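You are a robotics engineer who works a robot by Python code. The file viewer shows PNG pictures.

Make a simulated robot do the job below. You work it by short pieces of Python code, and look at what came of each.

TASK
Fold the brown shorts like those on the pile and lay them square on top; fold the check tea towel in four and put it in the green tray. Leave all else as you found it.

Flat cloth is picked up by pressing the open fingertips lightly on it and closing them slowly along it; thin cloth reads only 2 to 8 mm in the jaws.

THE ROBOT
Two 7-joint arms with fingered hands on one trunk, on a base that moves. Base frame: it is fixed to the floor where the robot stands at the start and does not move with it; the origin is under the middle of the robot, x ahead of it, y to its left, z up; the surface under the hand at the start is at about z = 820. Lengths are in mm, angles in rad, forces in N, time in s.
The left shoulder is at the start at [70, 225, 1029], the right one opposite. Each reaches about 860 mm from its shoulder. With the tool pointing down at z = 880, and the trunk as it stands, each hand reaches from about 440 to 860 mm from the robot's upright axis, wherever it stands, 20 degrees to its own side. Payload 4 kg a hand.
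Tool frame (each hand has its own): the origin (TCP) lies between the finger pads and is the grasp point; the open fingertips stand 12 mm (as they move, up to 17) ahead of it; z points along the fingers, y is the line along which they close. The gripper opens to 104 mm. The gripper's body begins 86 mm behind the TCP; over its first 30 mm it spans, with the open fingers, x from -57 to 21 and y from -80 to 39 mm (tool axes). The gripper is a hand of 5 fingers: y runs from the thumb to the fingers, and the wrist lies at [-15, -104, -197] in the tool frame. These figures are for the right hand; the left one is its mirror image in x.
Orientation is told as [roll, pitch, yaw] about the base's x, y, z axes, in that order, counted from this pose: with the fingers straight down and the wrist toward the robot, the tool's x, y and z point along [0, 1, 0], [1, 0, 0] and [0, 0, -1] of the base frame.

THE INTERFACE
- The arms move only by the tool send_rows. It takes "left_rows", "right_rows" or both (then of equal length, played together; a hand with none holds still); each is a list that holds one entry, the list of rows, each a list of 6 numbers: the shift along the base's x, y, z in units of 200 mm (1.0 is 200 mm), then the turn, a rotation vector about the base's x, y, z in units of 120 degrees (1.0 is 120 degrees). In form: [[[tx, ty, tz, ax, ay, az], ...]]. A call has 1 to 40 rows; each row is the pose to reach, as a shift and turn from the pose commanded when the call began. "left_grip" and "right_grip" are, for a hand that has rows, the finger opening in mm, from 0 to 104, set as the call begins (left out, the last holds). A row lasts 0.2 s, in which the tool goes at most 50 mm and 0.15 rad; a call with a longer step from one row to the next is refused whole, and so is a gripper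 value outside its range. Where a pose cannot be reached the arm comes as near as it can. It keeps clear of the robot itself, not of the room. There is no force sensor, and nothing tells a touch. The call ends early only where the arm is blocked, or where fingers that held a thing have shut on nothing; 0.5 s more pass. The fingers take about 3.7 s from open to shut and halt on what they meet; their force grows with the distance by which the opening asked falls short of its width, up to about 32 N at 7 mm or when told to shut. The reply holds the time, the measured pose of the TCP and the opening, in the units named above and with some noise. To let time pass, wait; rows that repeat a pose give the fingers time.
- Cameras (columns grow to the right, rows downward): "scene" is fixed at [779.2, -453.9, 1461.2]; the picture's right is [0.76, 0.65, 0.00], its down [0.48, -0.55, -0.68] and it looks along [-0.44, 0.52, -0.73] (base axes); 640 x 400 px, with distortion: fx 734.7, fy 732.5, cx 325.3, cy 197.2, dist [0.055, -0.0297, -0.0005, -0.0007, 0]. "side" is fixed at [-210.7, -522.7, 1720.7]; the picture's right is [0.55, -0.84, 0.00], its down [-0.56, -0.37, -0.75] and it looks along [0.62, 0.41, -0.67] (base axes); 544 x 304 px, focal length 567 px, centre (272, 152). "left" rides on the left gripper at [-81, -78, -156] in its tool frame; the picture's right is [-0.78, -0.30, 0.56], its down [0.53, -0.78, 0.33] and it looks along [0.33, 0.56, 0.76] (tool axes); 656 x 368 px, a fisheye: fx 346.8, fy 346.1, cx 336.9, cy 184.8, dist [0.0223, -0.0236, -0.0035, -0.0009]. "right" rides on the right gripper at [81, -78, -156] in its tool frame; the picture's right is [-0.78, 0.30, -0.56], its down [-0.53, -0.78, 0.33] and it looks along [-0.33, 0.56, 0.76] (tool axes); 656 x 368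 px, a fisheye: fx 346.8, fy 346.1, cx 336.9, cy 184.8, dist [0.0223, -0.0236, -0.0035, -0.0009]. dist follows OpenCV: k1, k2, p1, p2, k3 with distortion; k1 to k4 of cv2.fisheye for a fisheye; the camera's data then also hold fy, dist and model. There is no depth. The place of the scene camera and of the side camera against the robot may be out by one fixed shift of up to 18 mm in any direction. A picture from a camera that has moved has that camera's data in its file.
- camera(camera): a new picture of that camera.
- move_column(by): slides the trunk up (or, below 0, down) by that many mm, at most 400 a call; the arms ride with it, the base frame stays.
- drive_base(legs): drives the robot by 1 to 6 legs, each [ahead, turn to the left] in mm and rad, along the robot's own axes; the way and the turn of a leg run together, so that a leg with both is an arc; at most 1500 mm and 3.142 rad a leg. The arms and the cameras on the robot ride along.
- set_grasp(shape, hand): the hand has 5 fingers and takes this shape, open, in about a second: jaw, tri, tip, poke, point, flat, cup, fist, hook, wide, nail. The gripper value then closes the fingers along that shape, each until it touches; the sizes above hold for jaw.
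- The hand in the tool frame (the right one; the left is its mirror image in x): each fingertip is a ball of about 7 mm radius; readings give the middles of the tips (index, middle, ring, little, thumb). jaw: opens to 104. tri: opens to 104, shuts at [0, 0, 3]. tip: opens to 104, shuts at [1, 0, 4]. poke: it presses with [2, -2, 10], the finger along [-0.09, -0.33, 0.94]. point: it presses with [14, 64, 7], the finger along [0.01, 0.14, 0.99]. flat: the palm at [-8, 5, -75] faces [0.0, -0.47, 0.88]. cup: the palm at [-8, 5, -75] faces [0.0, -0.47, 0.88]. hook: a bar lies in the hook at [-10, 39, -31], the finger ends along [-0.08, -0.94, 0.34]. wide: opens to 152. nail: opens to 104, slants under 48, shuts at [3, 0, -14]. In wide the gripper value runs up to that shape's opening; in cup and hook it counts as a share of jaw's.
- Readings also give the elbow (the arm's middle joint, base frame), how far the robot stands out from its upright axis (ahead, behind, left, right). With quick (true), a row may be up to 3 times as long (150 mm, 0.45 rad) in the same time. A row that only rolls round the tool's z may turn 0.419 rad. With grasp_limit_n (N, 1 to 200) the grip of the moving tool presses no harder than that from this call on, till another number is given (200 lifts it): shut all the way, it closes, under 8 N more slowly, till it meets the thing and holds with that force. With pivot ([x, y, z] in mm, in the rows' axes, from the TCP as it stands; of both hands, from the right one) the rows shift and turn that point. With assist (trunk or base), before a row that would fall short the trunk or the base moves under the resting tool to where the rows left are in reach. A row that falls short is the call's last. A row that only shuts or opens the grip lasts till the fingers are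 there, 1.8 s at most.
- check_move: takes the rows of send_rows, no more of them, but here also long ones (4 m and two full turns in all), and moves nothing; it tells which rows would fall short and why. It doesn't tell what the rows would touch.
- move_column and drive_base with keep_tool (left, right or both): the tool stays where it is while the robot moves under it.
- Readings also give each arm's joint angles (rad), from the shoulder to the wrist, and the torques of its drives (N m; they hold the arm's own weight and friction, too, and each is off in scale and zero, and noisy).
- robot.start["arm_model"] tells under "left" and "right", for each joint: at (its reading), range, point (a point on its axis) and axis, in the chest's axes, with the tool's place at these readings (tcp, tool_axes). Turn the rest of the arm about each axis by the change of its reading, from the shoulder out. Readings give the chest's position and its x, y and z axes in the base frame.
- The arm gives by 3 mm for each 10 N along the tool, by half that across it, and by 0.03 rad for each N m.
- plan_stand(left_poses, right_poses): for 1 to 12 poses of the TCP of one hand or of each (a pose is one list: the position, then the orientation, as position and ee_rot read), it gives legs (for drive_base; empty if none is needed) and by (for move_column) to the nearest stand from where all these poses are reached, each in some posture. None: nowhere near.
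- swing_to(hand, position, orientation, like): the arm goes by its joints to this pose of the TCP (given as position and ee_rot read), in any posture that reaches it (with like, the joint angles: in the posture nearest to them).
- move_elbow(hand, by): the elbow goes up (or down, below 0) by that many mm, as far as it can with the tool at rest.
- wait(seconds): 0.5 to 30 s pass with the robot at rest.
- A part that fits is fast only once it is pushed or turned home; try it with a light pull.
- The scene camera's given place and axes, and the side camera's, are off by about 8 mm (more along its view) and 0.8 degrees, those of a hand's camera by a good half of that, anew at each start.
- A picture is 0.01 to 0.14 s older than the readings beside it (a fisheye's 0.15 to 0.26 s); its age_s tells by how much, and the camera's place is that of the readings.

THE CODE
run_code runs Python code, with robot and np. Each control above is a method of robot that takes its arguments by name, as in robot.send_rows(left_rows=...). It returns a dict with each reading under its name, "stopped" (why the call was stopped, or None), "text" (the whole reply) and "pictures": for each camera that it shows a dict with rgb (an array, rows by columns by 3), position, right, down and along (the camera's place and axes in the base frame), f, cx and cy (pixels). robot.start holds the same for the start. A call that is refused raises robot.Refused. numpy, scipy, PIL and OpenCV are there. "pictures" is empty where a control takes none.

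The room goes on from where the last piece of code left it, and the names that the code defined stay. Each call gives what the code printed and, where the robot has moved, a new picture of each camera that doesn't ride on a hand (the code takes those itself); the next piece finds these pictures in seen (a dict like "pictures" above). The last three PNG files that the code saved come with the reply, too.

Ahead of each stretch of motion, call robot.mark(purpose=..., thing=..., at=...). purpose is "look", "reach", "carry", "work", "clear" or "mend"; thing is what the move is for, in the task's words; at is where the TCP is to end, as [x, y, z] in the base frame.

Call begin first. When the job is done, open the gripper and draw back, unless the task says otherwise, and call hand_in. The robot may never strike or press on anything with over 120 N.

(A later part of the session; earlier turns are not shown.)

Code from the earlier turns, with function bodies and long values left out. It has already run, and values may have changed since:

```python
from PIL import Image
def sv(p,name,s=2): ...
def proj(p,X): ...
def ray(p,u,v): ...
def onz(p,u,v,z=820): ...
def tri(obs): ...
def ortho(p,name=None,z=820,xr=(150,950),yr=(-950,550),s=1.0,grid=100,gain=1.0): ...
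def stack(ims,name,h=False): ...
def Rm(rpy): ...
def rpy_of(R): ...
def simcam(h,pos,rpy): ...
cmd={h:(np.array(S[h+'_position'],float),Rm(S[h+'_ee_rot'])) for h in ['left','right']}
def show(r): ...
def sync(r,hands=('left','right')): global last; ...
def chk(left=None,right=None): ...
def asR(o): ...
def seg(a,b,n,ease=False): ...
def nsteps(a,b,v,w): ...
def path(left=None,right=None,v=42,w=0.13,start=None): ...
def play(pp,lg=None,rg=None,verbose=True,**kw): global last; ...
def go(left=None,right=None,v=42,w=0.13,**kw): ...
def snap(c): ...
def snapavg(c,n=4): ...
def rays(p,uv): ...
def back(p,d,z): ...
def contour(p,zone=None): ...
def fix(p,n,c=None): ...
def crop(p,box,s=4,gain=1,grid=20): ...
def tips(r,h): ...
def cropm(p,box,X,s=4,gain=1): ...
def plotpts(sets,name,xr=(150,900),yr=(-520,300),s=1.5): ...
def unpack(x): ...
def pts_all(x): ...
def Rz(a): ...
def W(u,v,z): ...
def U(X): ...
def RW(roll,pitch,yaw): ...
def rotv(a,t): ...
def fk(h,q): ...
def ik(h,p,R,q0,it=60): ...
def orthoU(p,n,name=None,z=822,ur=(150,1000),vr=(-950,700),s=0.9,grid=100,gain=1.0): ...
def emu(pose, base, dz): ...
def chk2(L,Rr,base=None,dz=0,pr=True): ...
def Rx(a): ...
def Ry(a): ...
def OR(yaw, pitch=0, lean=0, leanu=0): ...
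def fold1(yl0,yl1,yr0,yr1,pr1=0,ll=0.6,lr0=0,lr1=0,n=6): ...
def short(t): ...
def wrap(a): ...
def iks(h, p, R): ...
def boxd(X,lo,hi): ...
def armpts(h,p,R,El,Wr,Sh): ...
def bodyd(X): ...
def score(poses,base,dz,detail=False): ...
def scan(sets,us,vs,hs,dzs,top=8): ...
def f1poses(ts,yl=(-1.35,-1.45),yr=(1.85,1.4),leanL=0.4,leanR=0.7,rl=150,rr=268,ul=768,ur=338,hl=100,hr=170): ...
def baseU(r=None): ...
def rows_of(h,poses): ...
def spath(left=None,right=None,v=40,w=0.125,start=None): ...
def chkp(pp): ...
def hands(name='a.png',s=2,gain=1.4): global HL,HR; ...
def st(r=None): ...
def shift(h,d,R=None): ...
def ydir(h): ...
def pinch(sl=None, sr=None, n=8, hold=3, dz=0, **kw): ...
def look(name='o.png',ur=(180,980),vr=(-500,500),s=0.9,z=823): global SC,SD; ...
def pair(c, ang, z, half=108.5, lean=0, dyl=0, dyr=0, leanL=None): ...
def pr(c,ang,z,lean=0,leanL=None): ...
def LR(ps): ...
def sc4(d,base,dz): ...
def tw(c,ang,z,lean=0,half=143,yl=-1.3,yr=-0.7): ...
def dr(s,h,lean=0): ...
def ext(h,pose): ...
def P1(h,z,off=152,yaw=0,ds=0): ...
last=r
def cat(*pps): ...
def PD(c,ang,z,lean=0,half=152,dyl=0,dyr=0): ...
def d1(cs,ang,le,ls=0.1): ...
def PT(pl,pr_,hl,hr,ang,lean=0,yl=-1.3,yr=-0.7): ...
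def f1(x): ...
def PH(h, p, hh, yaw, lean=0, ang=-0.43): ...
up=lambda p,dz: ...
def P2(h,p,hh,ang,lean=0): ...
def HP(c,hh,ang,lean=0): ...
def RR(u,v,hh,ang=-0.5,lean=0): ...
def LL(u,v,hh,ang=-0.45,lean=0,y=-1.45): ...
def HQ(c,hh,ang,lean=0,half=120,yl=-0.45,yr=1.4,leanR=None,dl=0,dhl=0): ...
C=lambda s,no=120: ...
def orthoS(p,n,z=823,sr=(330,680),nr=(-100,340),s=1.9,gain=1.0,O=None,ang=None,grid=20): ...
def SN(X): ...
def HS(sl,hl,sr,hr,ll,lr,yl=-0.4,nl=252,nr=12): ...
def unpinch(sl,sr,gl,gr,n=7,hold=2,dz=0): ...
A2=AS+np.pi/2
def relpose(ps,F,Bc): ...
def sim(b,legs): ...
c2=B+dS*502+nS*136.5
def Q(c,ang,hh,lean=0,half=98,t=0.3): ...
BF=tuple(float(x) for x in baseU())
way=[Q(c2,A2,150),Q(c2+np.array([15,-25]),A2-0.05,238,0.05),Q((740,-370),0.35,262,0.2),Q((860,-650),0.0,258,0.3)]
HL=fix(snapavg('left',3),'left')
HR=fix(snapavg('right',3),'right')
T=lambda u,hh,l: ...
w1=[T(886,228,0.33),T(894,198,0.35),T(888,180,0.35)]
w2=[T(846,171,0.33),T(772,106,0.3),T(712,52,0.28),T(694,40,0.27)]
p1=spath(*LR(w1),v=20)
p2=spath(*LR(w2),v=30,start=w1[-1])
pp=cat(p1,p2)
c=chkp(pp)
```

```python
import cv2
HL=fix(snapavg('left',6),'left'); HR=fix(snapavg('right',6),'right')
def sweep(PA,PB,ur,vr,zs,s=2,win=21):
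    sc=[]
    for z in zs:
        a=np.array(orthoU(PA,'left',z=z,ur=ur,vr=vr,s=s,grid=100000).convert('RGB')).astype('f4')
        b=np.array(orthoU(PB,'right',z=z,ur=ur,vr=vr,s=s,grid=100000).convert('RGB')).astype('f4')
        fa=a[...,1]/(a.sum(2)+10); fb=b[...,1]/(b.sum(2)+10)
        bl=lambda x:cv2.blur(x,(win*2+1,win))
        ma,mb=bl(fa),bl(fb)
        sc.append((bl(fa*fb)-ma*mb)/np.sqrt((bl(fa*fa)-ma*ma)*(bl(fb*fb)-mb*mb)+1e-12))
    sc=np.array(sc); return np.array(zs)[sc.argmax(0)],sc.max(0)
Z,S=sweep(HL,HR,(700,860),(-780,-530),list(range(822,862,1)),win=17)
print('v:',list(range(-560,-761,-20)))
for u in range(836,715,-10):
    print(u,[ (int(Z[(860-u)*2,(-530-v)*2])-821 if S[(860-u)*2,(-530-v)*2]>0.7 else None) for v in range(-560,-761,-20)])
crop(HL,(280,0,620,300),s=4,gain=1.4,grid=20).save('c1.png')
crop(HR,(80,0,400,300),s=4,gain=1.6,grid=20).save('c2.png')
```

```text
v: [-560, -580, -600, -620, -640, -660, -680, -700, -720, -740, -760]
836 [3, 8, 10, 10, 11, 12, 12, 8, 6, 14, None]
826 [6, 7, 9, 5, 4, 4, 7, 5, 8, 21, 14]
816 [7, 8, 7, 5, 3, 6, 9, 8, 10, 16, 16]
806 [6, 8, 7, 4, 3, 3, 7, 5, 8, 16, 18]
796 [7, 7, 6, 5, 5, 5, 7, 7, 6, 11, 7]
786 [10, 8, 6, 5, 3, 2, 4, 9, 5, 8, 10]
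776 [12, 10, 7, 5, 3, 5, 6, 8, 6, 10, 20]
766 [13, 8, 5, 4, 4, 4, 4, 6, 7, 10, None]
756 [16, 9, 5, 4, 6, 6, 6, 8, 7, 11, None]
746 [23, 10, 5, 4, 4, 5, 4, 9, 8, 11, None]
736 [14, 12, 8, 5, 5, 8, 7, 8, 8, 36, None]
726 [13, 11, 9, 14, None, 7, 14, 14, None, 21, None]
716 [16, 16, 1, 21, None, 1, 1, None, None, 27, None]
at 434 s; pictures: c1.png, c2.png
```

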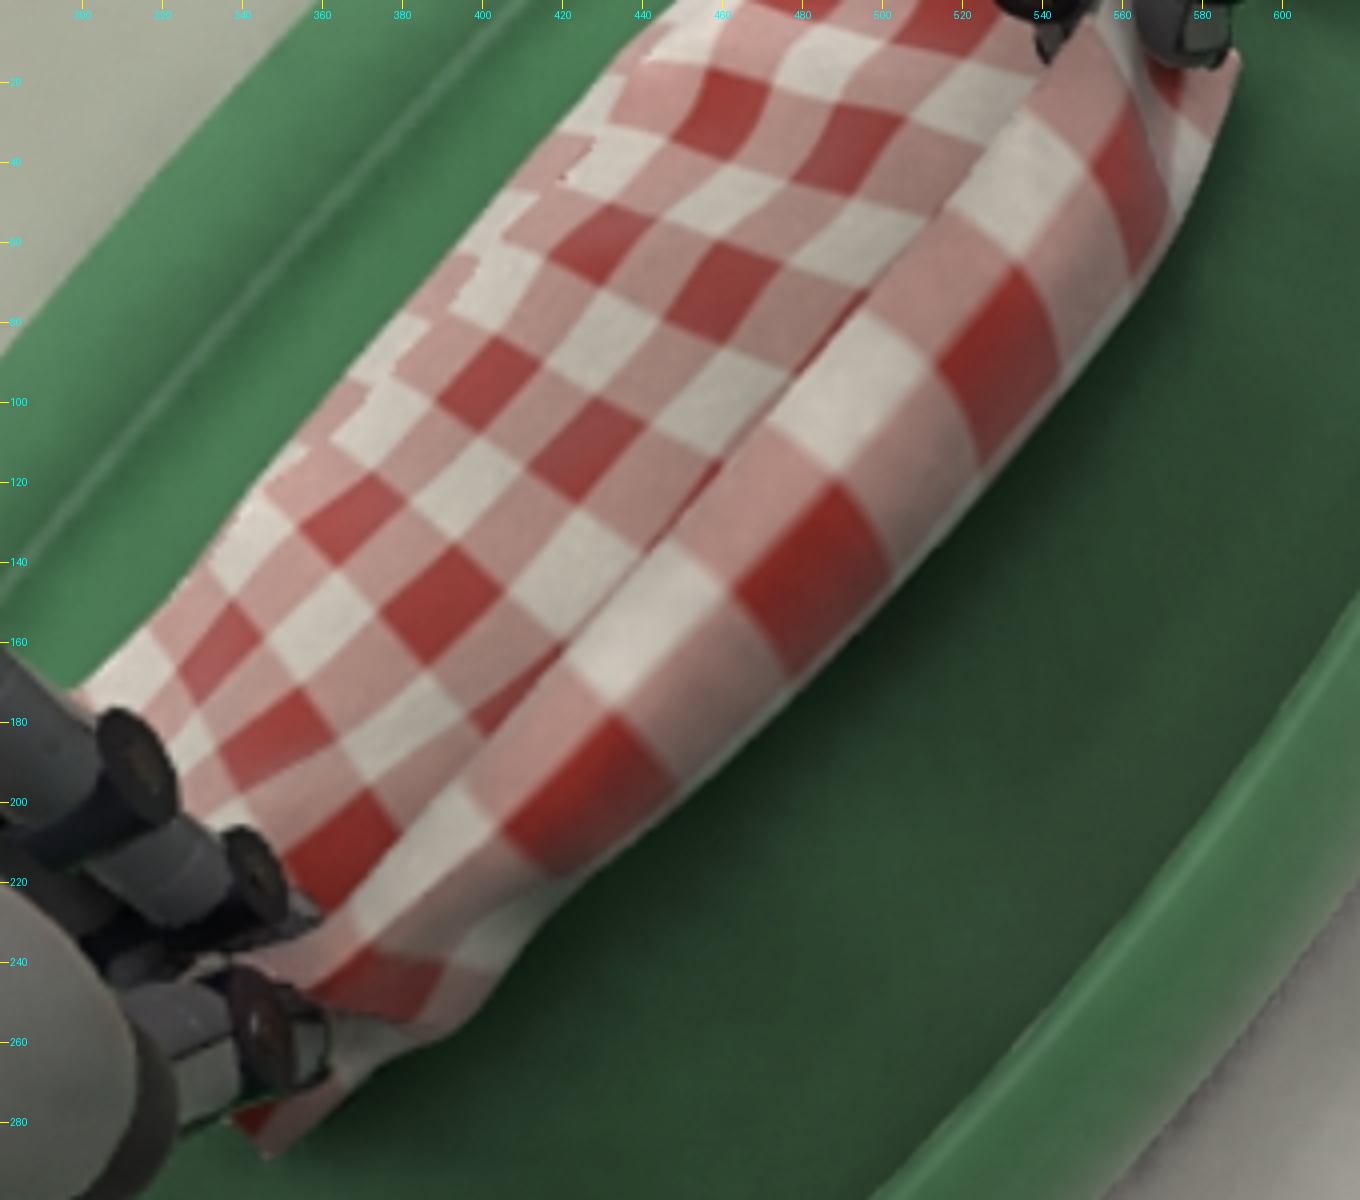

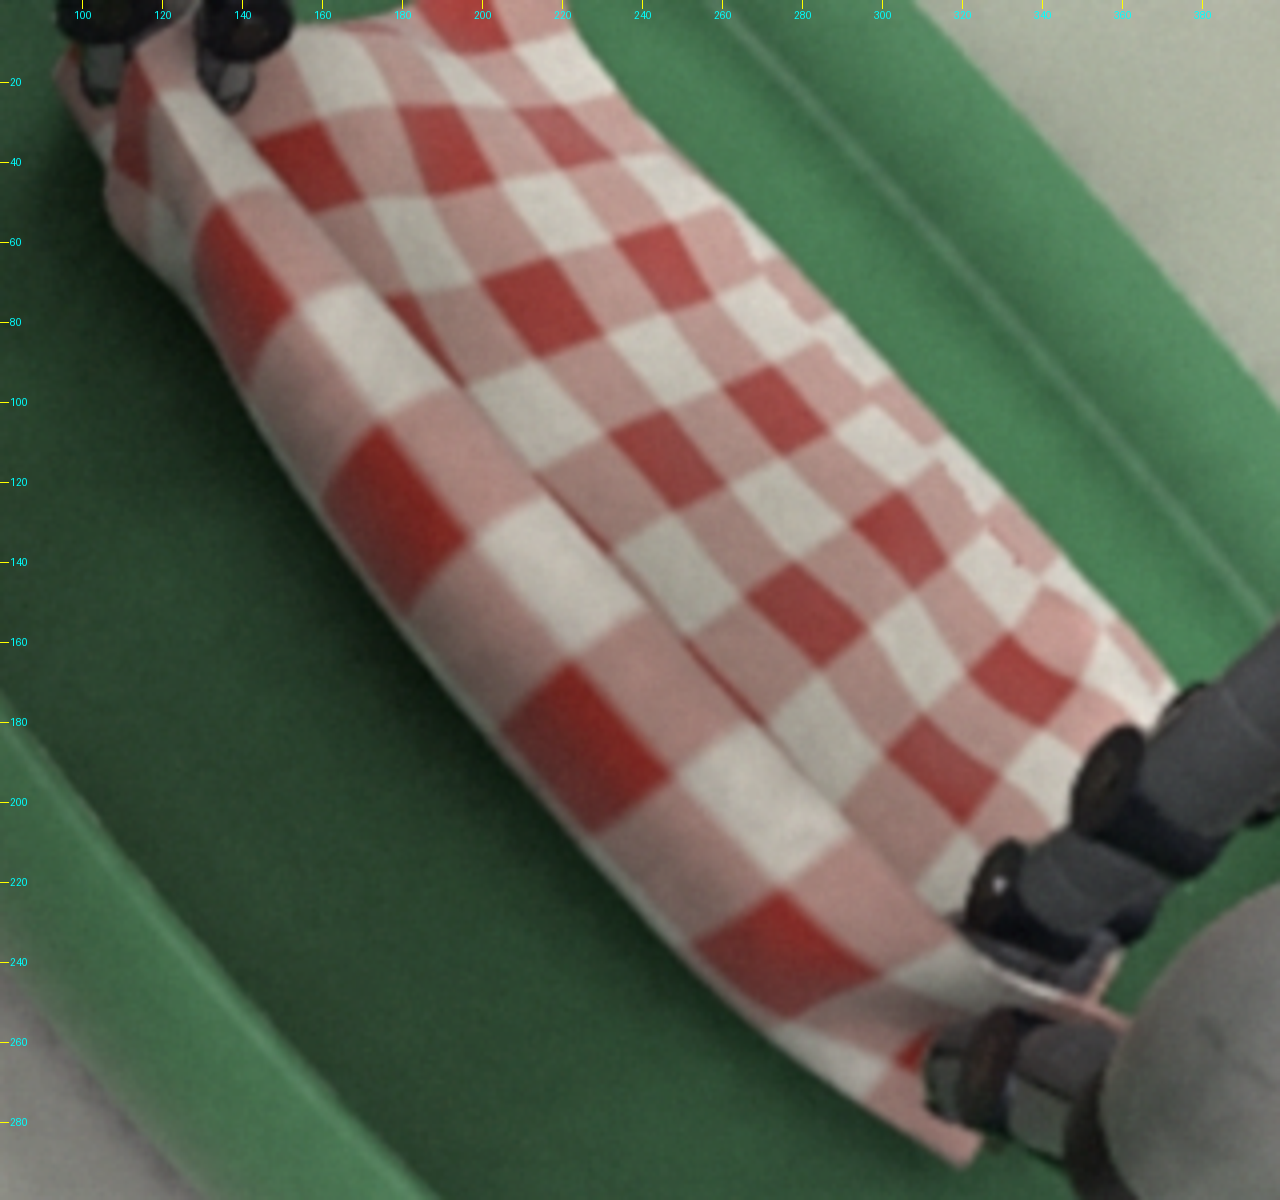

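```python
import inspect
st()
hands()
```

```text
left U [ 695.1 -552.1  860.6] grip 0.0 tipsU [[700.1, -560.7, 856.3], [701.9, -543.9, 858.5], [689.5, -552.2, 855.9]] tq [16.95, -1.9, 6.05, 2.24, -0.91, 0.34, 0.04]
right U [ 694.1 -749.3  860.8] grip 0.0 tipsU [[697.6, -742.6, 857.8], [701.0, -753.9, 858.0], [685.0, -752.2, 854.6]] tq [4.6, 5.78, 4.81, 1.9, -0.27, -0.16, -0.11]
at 434 s; pictures: a.png
```

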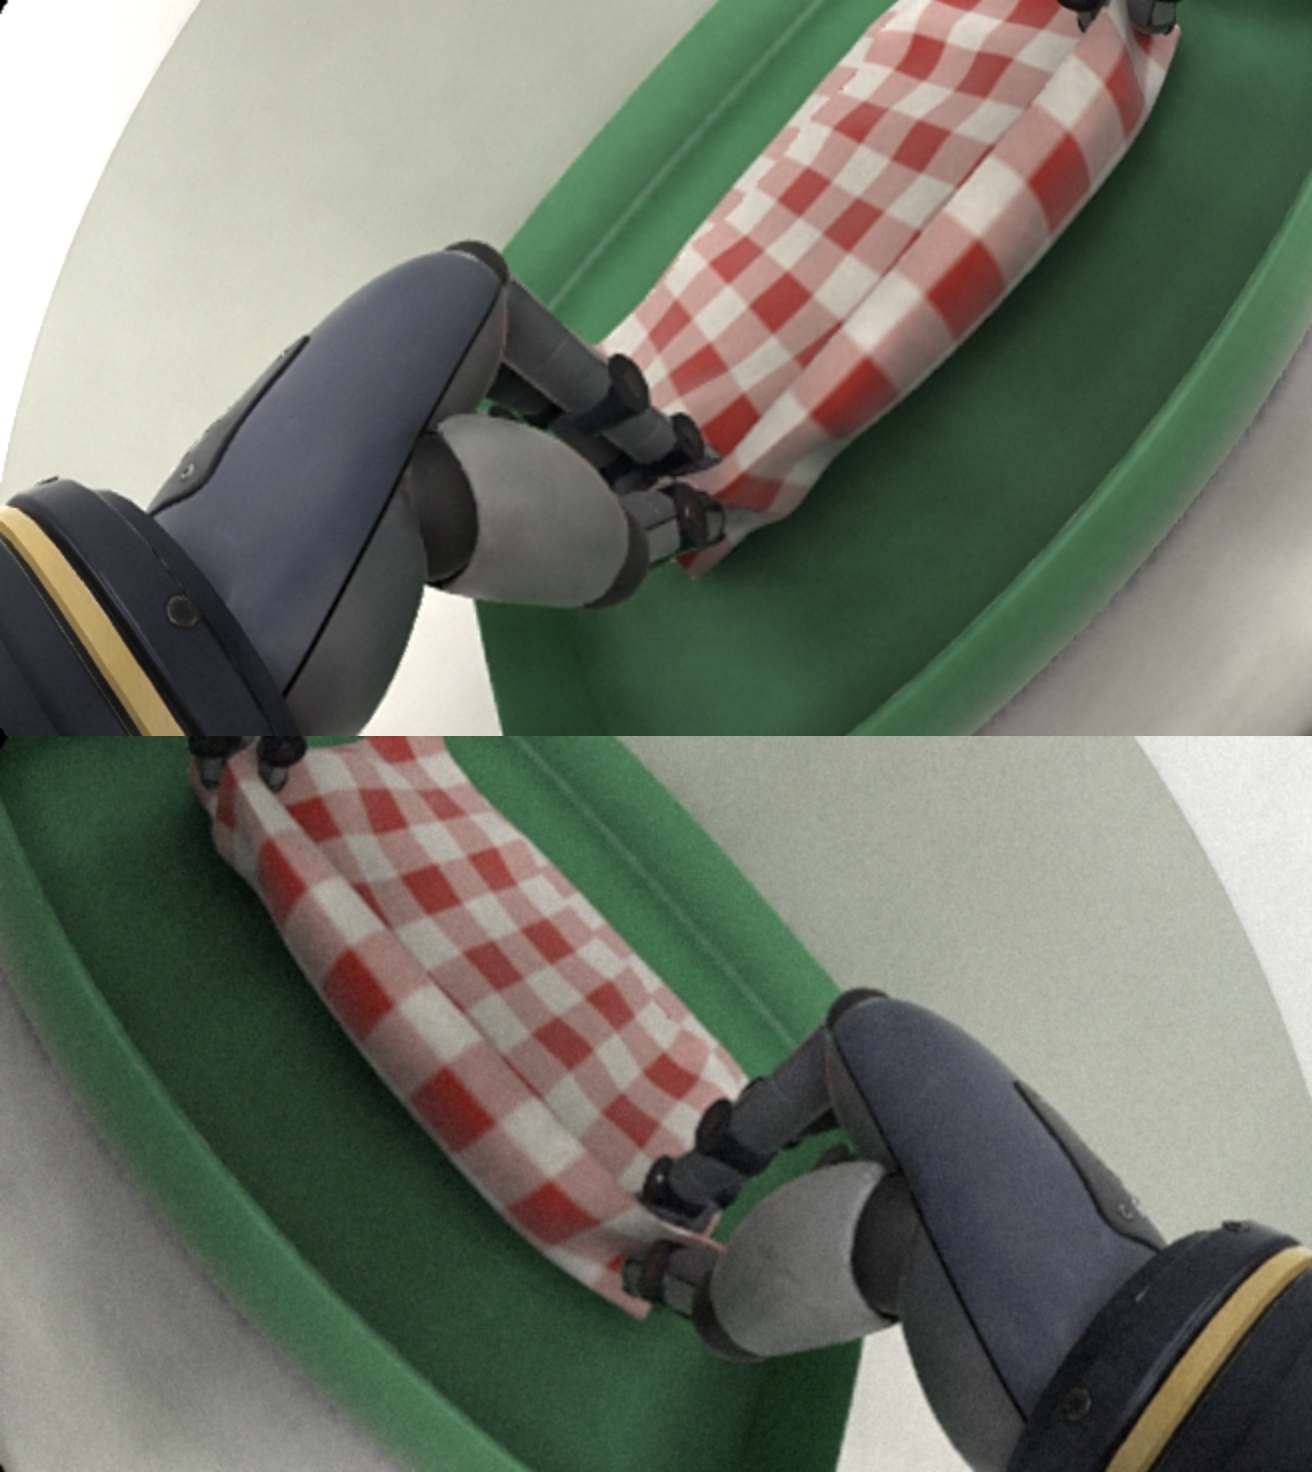

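```python
for h in cmd: print(h, np.round(U(cmd[h][0]),1), np.round(np.array([U(cmd[h][1][:,i]) for i in range(3)]),2), np.round(last.get(h+'_joints',0),2))
print([k for k in last.keys()])
for u,hh,ln in [(684,28,0.25),(675,22,0.15),(670,20,0.05),(665,18,0.0),(665,18,-0.1)]:
    pp=spath(*LR([T(u,hh,ln)]),v=10)
    print(u,hh,ln, chkp(pp))
```

```text
left [ 694. -552.  861.] [[ 0.28  0.96  0.08]
 [ 0.92 -0.3   0.25]
 [ 0.27 -0.   -0.96]] 0
right [ 694. -749.  861.] [[-0.28  0.96 -0.08]
 [ 0.92  0.3   0.25]
 [ 0.27 -0.   -0.96]] 0
['stopped', 'text', 't', 'left_position', 'left_ee_rot', 'left_grip_width', 'left_shape', 'left_fingertips', 'left_joint angles', 'left_joint torques', 'left_elbow', 'right_position', 'right_ee_rot', 'right_grip_width', 'right_shape', 'right_fingertips', 'right_joint angles', 'right_joint torques', 'right_elbow', "left joints allow a turn about the tool's z of", "right joints allow a turn about the tool's z of", 'trunk travel left (down, up)', 'robot x, y, heading', 'stands out', 'chest position', 'chest axes', 'pictures']
684 28 0.25 every row is in reach
675 22 0.15 every row is in reach
670 20 0.05 every row is in reach
665 18 0.0 every row is in reach
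665 18 -0.1 every row is in reach
at 434 s; pictures: scene, side
```

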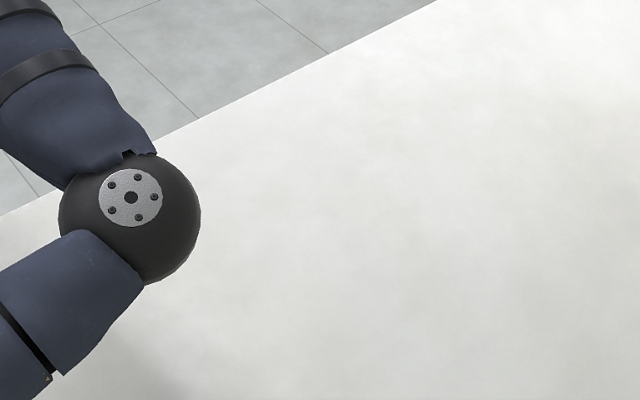

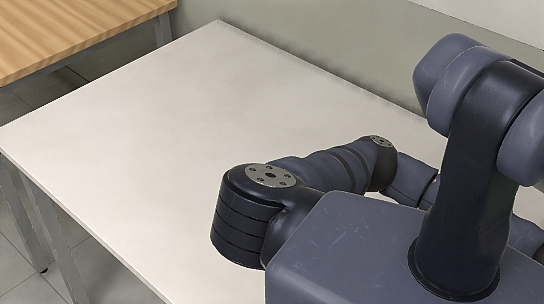

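```python
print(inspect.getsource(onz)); 
p=HR
im=crop(p,(290,200,450,330),8,2.2,10); im.save('a.png')
pos,R=cmd['right']
def toolpt(px,x0):
    a=onz(p,px,800.) ; c=np.array(p['position'])
    a=R.T@(a-pos); c=R.T@(c-pos); t=(x0-c[0])/(a[0]-c[0]); return c+t*(a-c)
for px in [(313,270),(322,270),(350,285),(355,300),(365,310),(400,305),(430,298)]:
    print(px, toolpt(px,0).round(0), toolpt(px,10).round(0))
```

```text
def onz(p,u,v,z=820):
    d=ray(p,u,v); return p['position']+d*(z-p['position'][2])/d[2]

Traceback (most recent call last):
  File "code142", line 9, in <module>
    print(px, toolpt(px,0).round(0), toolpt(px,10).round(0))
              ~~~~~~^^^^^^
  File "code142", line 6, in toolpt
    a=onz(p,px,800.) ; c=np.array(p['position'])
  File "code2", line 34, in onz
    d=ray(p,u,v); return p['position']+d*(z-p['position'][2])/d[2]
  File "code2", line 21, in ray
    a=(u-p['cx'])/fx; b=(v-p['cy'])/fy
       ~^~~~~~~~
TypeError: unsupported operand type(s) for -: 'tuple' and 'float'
at 434 s; pictures: a.png
```

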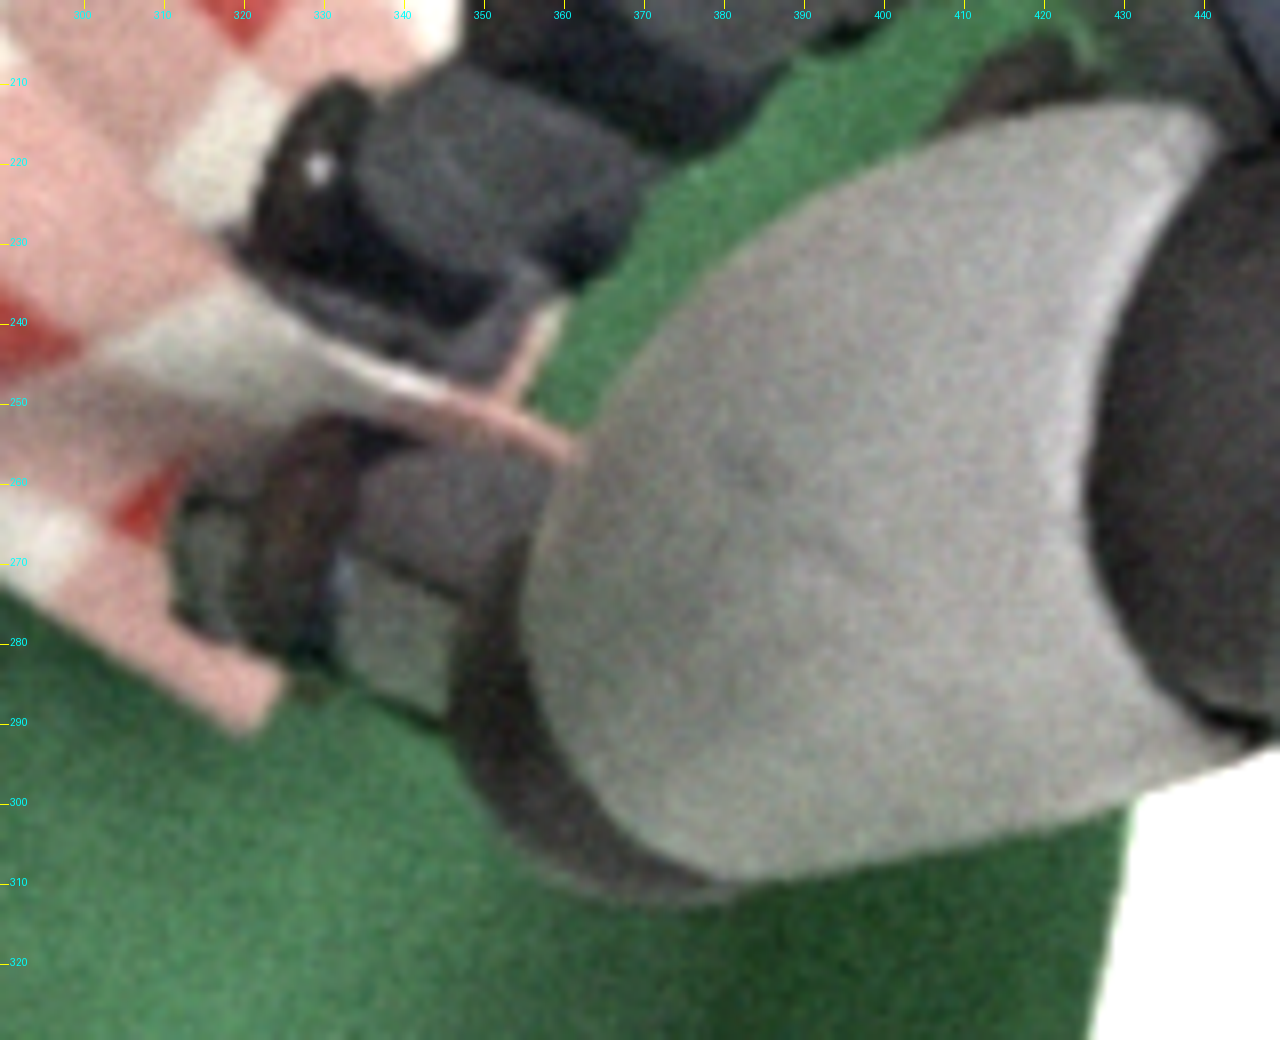

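```python
def toolpt(px,x0):
    d=R.T@ray(p,*px); c=R.T@(np.array(p['position'])-pos); t=(x0-c[0])/d[0]; return c+t*d
for px in [(311,265),(313,278),(327,264),(328,284),(345,290),(352,285),(355,305),(370,312),(400,306),(430,299)]:
    print(px, toolpt(px,0).round(0), toolpt(px,9).round(0), toolpt(px,-8).round(0))
```

```text
(311, 265) [ 0. -8. 19.] [  9. -16.  -1.] [-8. -2. 37.]
(313, 278) [  0. -18.  11.] [  9. -25.  -8.] [ -8. -12.  27.]
(327, 264) [  0. -11.  -0.] [  9. -18. -18.] [-8. -4. 15.]
(328, 284) [  0. -24.  -9.] [  9. -30. -25.] [ -8. -19.   6.]
(345, 290) [  0. -29. -26.] [  9. -35. -41.] [ -8. -24. -13.]
(352, 285) [  0. -27. -31.] [  9. -33. -45.] [ -8. -22. -18.]
(355, 305) [  0. -38. -38.] [  9. -42. -51.] [ -8. -34. -26.]
(370, 312) [  0. -41. -50.] [  9. -45. -62.] [ -8. -38. -39.]
(400, 306) [  0. -40. -67.] [  9. -44. -77.] [ -8. -36. -57.]
(430, 299) [  0. -39. -81.] [  9. -43. -89.] [ -8. -35. -73.]
at 434 s; pictures: none, as the robot has not moved
```

```python
A0=(HL,HR)
tg=T(670,25,0.36)
robot.mark(purpose='carry',thing='check tea towel',at=[float(x) for x in tg['left'][0]])
pp=spath(*LR([T(679,36,0.32),tg]),v=6)
print(chkp(pp),len(pp['left']))
play(pp,verbose=False); st()
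robot.wait(seconds=0.5)
hands()
a=orthoU(A0[0],'left',z=830,ur=(600,940),vr=(-850,-450),s=1.6,grid=50,gain=1.4)
b=orthoU(HL,'left',z=830,ur=(600,940),vr=(-850,-450),s=1.6,grid=50,gain=1.4)
c=orthoU(A0[1],'right',z=830,ur=(600,940),vr=(-850,-450),s=1.6,grid=50,gain=1.4)
d=orthoU(HR,'right',z=830,ur=(600,940),vr=(-850,-450),s=1.6,grid=50,gain=1.4)
I=Image.new('RGB',(a.width*2,a.height*2))
for k,x in enumerate([a,c,b,d]): I.paste(x,((k%2)*a.width,(k//2)*a.height))
I.save('o3.png')
```

```text
every row is in reach 5
left U [ 671.5 -552.4  845.3] grip 0.0 tipsU [[676.8, -560.9, 841.5], [678.5, -544.2, 843.8], [666.3, -552.4, 840.1]] tq [15.39, -2.84, 5.03, 2.39, -0.71, 0.21, 0.06]
right U [ 670.2 -748.6  846.2] grip 0.0 tipsU [[674.1, -742.0, 843.6], [677.3, -753.2, 844.0], [661.7, -751.5, 839.1]] tq [2.67, 6.23, 3.92, 2.17, -0.39, -0.65, 0.04]
at 436 s; pictures: scene, side, a.png, o3.png
```

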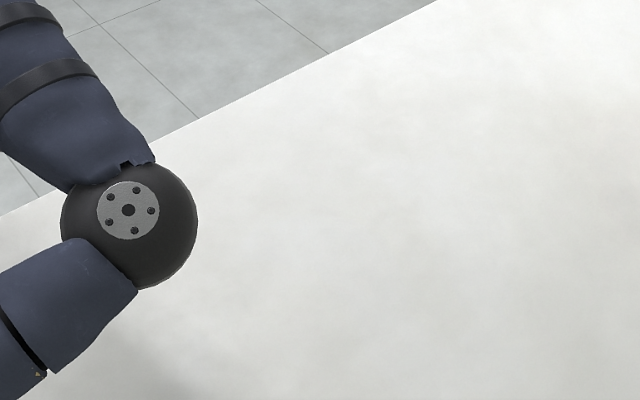

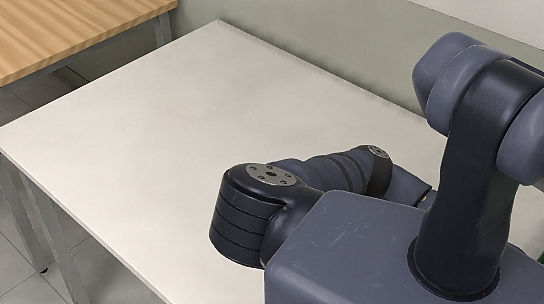

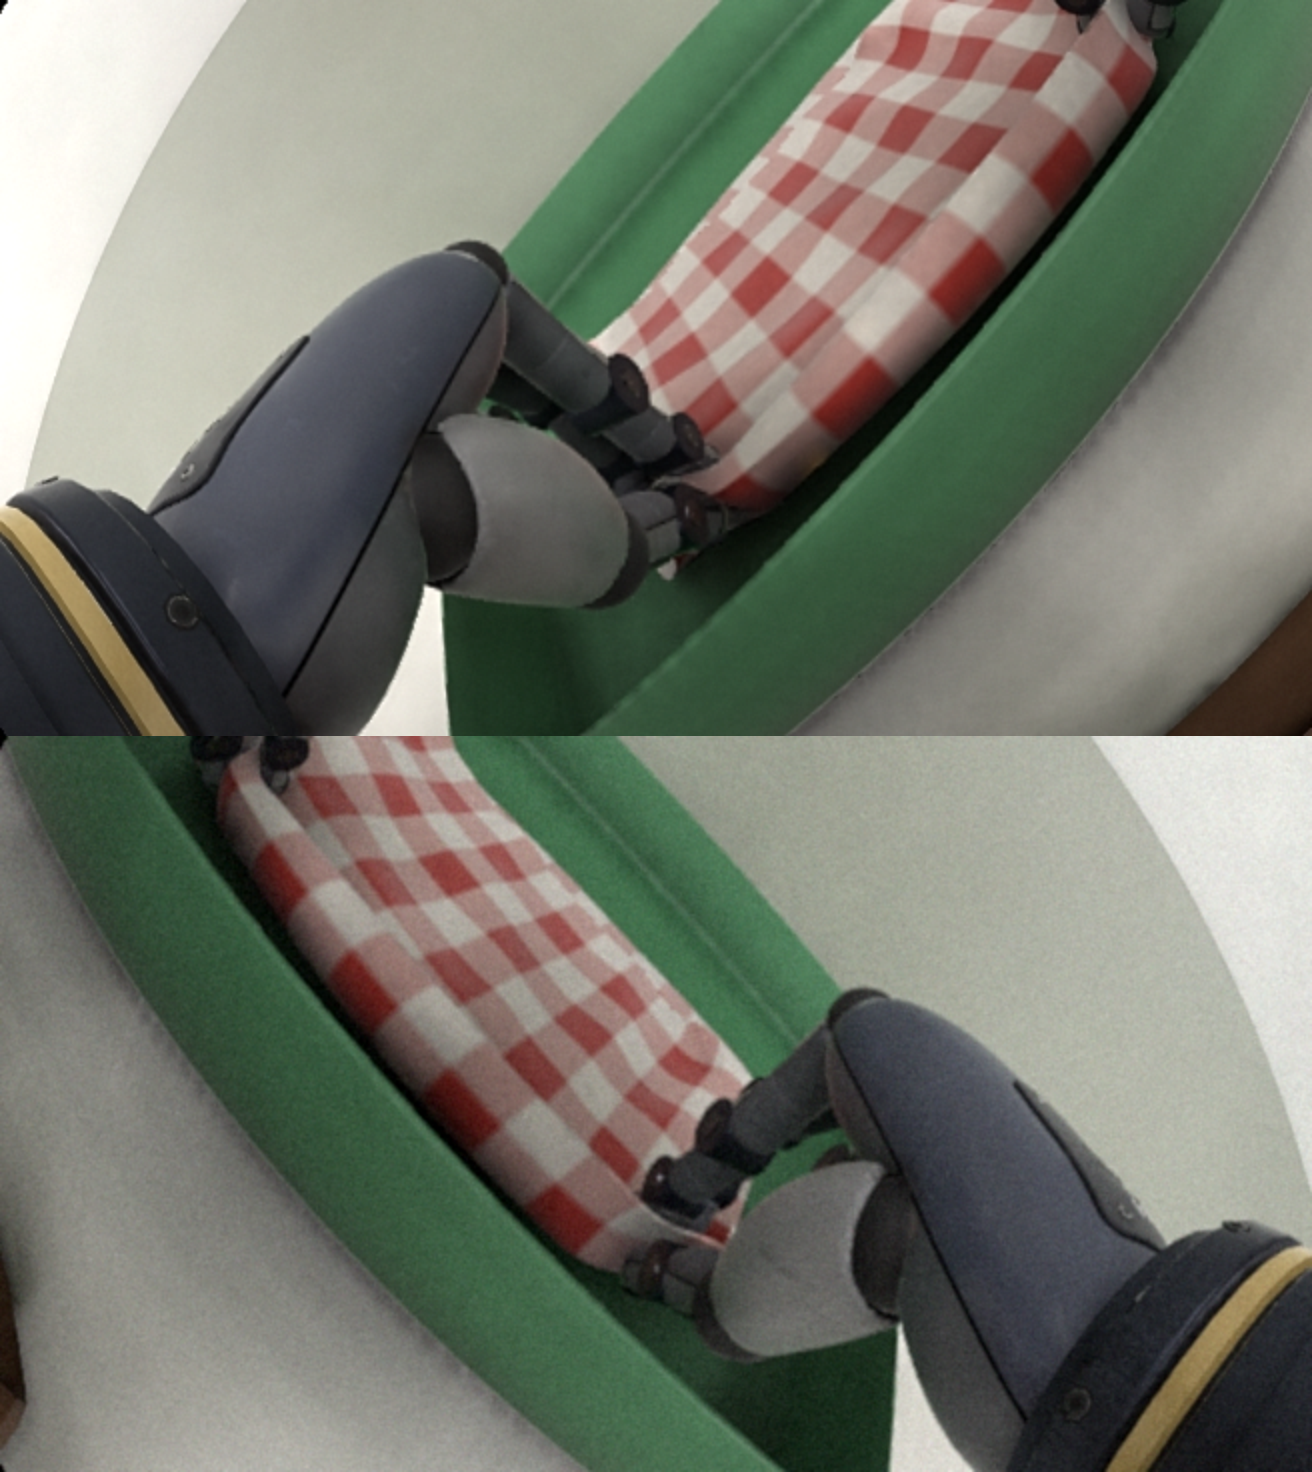

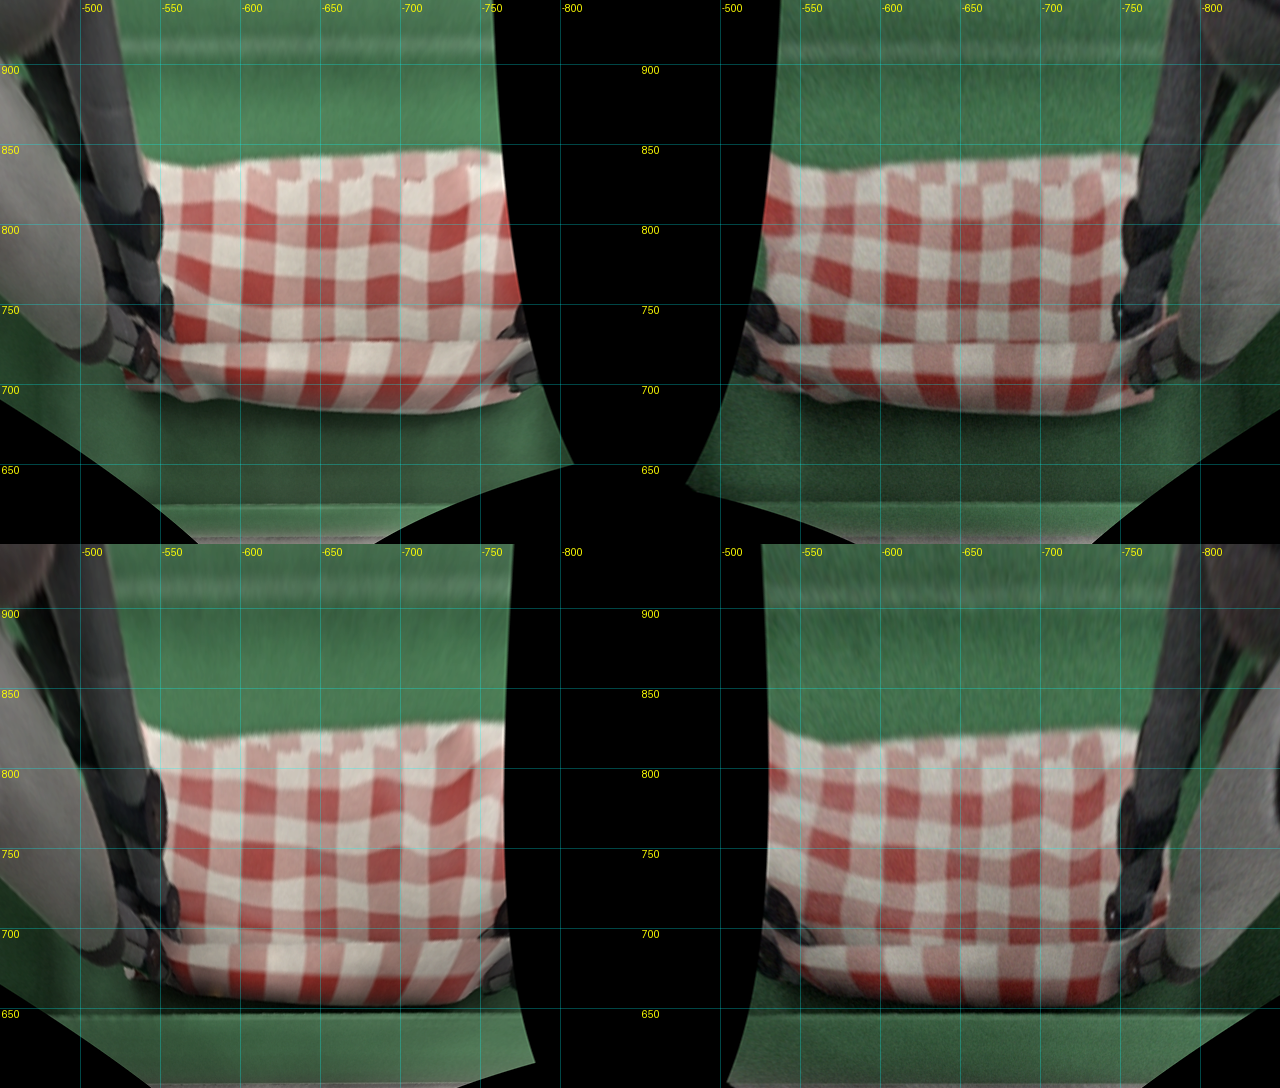

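```python
print(U(HL['position']).round(0),U(HR['position']).round(0))
HL=fix(snapavg('left',4),'left'); HR=fix(snapavg('right',4),'right')
a=orthoU(HL,'left',z=858,ur=(540,760),vr=(-850,-450),s=1.6,grid=20,gain=1.8)
b=orthoU(HR,'right',z=858,ur=(540,760),vr=(-850,-450),s=1.6,grid=20,gain=1.8)
I=Image.new('RGB',(a.width*2,a.height)); I.paste(a,(0,0)); I.paste(b,(a.width,0)); I.save('o3.png')
zs=np.arange(820,862,1.5)
Z,S=sweep(HL,HR,(640,840),(-750,-550),zs)
print(Z.shape)
for i in range(0,Z.shape[0],12): print(840-i/2, (Z[i,40:-20:40]-821).round(0), S[i,40:-20:40].round(1))
```

```text
[ 526. -607.  957.] [ 520. -694.  961.]
(400, 400)
840.0 [0. 0. 2. 2. 2. 2. 4. 4. 5.] [0.9 0.9 0.9 0.9 0.9 1.  0.9 0.9 0.9]
834.0 [0. 4. 2. 2. 2. 4. 4. 5. 5.] [0.9 0.9 1.  1.  0.9 0.9 0.9 0.9 0.9]
828.0 [4. 6. 5. 5. 5. 5. 6. 6. 8.] [0.9 0.9 0.9 0.9 0.9 0.9 0.9 0.9 0.9]
822.0 [ 6.  8.  6.  8.  8.  8. 10. 10. 11.] [0.9 0.9 0.9 0.9 0.9 0.9 0.9 0.9 0.9]
816.0 [ 8. 11. 10. 11. 11. 11. 12. 12. 12.] [0.9 0.9 1.  0.9 0.9 0.9 0.9 0.9 0.9]
810.0 [11.  6. 12.  5. 14.  5. 16. 16. 16.] [1.  0.9 0.9 0.9 0.9 0.9 0.9 0.9 0.9]
804.0 [14.  8.  8.  6.  6.  6. 17. 18.  2.] [0.9 1.  1.  1.  1.  1.  0.9 0.9 0.9]
798.0 [18.  6. 17.  6.  8.  8. 20. 10.  8.] [1.  0.9 0.9 0.9 0.9 0.9 0.9 0.9 0.9]
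792.0 [22.  8. 20.  6.  6.  6. 10.  8.  6.] [1.  0.9 0.9 0.9 0.9 0.9 0.9 0.9 0.9]
786.0 [24.  6.  5.  5.  4.  5.  8. 10. 20.] [1.  1.  1.  1.  1.  1.  0.9 0.9 0.9]
780.0 [26.  6.  5.  6.  5.  5. 10.  8. 29.] [0.9 0.9 0.9 0.9 1.  1.  1.  0.9 0.8]
774.0 [10.  8.  6.  6.  5.  5.  6.  8.  8.] [0.9 0.9 0.9 0.9 0.9 0.9 0.9 0.9 0.9]
768.0 [12. 10. 30.  8.  6.  6. -1. 35. 14.] [0.9 0.9 0.9 0.9 0.9 0.9 0.9 0.9 0.9]
762.0 [16.  8. 34.  8. 36.  5.  2. 10.  0.] [0.9 0.9 0.9 0.9 0.9 0.9 0.9 0.9 0.9]
756.0 [12. 10.  8.  8. 38.  5.  5. 40.  4.] [0.9 0.9 0.9 0.9 0.9 0.9 0.9 0.9 0.9]
750.0 [14. 10. 10.  8. 40.  6.  6. 10. 16.] [0.9 0.9 0.9 0.9 0.9 0.9 0.9 0.9 0.8]
744.0 [16.  8.  8.  8.  6.  6.  6.  8. 20.] [0.9 0.9 0.9 1.  0.9 0.9 0.9 0.9 0.8]
738.0 [14.  6.  6.  8.  6.  6.  8.  8. 11.] [1.  0.9 0.9 0.9 0.8 0.9 0.9 1.  0.8]
732.0 [16.  6.  6.  6.  8.  6.  6.  8. 12.] [1.  0.9 0.9 0.9 0.9 0.8 0.9 0.9 0.9]
726.0 [17. 11. 10.  6.  8.  8.  8.  8. 11.] [1.  0.8 0.9 0.9 0.8 0.8 0.8 0.9 0.8]
720.0 [22. 10.  5.  5.  8.  8.  8.  8. 10.] [0.9 0.9 0.8 0.8 0.8 0.9 0.9 0.9 0.9]
714.0 [16. 11.  8.  8.  8.  8.  8. 10. 10.] [0.9 0.9 0.9 0.9 0.9 0.9 0.8 0.9 0.9]
708.0 [18. 11. 10. 10. 10. 10. 10.  8. 10.] [0.9 0.9 0.9 0.7 0.8 0.9 0.9 0.9 0.9]
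702.0 [20. 12. 11. 10. 10. 10.  8.  8.  8.] [0.8 0.9 0.8 0.8 0.9 0.9 0.9 0.9 0.9]
696.0 [12. 12. 11. 10. 10. 10.  6.  8.  8.] [0.9 0.9 0.9 0.9 0.8 0.9 0.8 0.9 0.9]
690.0 [20. 30. 12. 11. 11. 11. 10. 11. 10.] [0.8 0.7 0.9 0.8 0.9 0.6 0.8 0.8 0.9]
684.0 [22. 32.  0. -1. 14. 14. 14. 16. -1.] [0.8 0.6 0.8 0.7 0.7 0.4 0.7 0.6 0.8]
678.0 [20. 26.  6.  4.  4. 40. 40. 18.  5.] [0.7 0.5 0.6 0.7 0.5 0.5 0.6 0.6 0.7]
672.0 [18. 12. 12. 10. 10. 22.  8. 23. 10.] [0.7 0.6 0.7 0.6 0.7 0.4 0.5 0.5 0.6]
666.0 [23. 23. 17. 23. 14. 24. 14. 24. 14.] [0.8 0.8 0.8 0.7 0.8 0.7 0.7 0.5 0.7]
660.0 [26. 28. 28. 28. 28. 28. 28. 28. 17.] [0.9 1.  1.  1.  1.  1.  0.9 1.  0.9]
654.0 [10. 24. 28. 23. 26. 22. 24. 20.  6.] [0.9 1.  1.  1.  1.  1.  0.9 0.9 0.9]
648.0 [14.  8. 12.  6.  6.  5.  5.  6. 11.] [0.8 0.9 0.9 0.9 0.9 0.9 0.9 0.8 0.9]
642.0 [20. 12. 12. 12. 12. 11. 11. 12. 16.] [0.7 0.8 0.9 0.9 0.9 0.9 0.8 0.8 0.8]
at 436 s; pictures: o3.png
```

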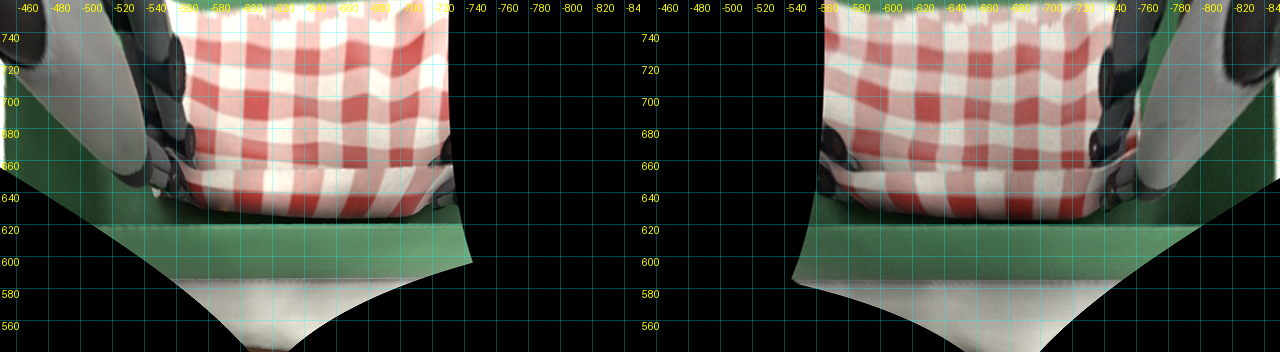

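```python
def edgeprof(P,n,v0):
    im=np.array(orthoU(P,n,z=830,ur=(580,680),vr=(v0-15,v0+15),s=2,grid=100000).convert('RGB')).astype(float)
    g=im[:,5:-5,1].mean(1); r_=im[:,5:-5,0].mean(1); u=680-(np.arange(len(g))+.5)/2
    return u,g,r_
for P,n in [(A0[0],'left'),(HL,'left'),(A0[1],'right'),(HR,'right')]:
    u,g,r_=edgeprof(P,n,-620 if n=='left' else -680)
    print(n,U(P['position']).round(1)); print([(round(a),round(b),round(c)) for a,b,c in zip(u[50:170:4],g[50:170:4],r_[50:170:4])])
```

```text
left [ 561.5 -607.   984.6]
[(655, 55, 37), (653, 56, 37), (651, 55, 37), (649, 56, 37), (647, 55, 38), (645, 56, 38), (643, 56, 38), (641, 57, 39), (639, 57, 39), (637, 56, 39), (635, 56, 39), (633, 55, 38), (631, 54, 38), (629, 54, 37), (627, 52, 35), (625, 73, 53), (623, 90, 63), (621, 79, 50), (619, 76, 48), (617, 73, 48), (615, 74, 49), (613, 75, 51), (611, 75, 53), (609, 76, 58), (607, 79, 67), (605, 83, 78), (603, 75, 77), (601, 88, 90), (599, 94, 95), (597, 97, 98)]
left [ 525.8 -606.8  957.1]
[(655, 26, 30), (653, 9, 6), (651, 9, 5), (649, 10, 6), (647, 38, 24), (645, 87, 58), (643, 84, 57), (641, 78, 50), (639, 76, 49), (637, 75, 48), (635, 74, 47), (633, 72, 46), (631, 71, 45), (629, 71, 45), (627, 72, 46), (625, 72, 46), (623, 71, 46), (621, 70, 45), (619, 68, 45), (617, 67, 44), (615, 66, 44), (613, 65, 44), (611, 64, 44), (609, 62, 44), (607, 60, 45), (605, 59, 46), (603, 76, 72), (601, 76, 78), (599, 89, 91), (597, 99, 100)]
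right [ 555.9 -693.9  988.8]
[(655, 44, 28), (653, 44, 28), (651, 45, 29), (649, 44, 28), (647, 44, 29), (645, 44, 28), (643, 45, 29), (641, 45, 29), (639, 44, 29), (637, 45, 30), (635, 43, 28), (633, 42, 28), (631, 42, 27), (629, 41, 26), (627, 46, 31), (625, 76, 50), (623, 76, 48), (621, 72, 45), (619, 70, 44), (617, 68, 43), (615, 66, 42), (613, 66, 44), (611, 65, 45), (609, 66, 49), (607, 68, 56), (605, 67, 62), (603, 67, 68), (601, 76, 76), (599, 78, 79), (597, 79, 80)]
right [ 519.8 -693.6  961.4]
[(655, 14, 31), (653, 12, 23), (651, 10, 14), (649, 1, 1), (647, 27, 16), (645, 73, 49), (643, 72, 47), (641, 66, 42), (639, 65, 41), (637, 64, 40), (635, 62, 39), (633, 61, 38), (631, 61, 38), (629, 61, 38), (627, 60, 38), (625, 61, 38), (623, 60, 38), (621, 58, 36), (619, 58, 37), (617, 57, 36), (615, 56, 36), (613, 55, 36), (611, 54, 36), (609, 53, 36), (607, 51, 35), (605, 48, 35), (603, 56, 50), (601, 58, 58), (599, 67, 68), (597, 74, 75)]
at 436 s; pictures: none, as the robot has not moved
```

```python
robot.mark(purpose='clear',thing='check tea towel',at=[float(x) for x in cmd['left'][0]])
r=unpinch(4,4,24,24,n=5,hold=1,dz=2); st()
hands(gain=1.7)
```

```text
left U [ 675.1 -553.7  846.9] grip 25.4 tipsU [[692.4, -565.2, 848.8], [696.9, -547.7, 851.0], [658.1, -548.0, 837.3]] tq [16.58, -3.39, 5.56, 2.47, -1.03, 0.4, 0.16]
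right U [ 673.9 -748.   847. ] grip 25.0 tipsU [[689.9, -737.2, 849.1], [695.1, -753.2, 850.4], [657.9, -753.4, 837.4]] tq [3.81, 6.29, 4.81, 3.21, -0.41, -0.3, 0.09]
at 438 s; pictures: scene, side, a.png
```

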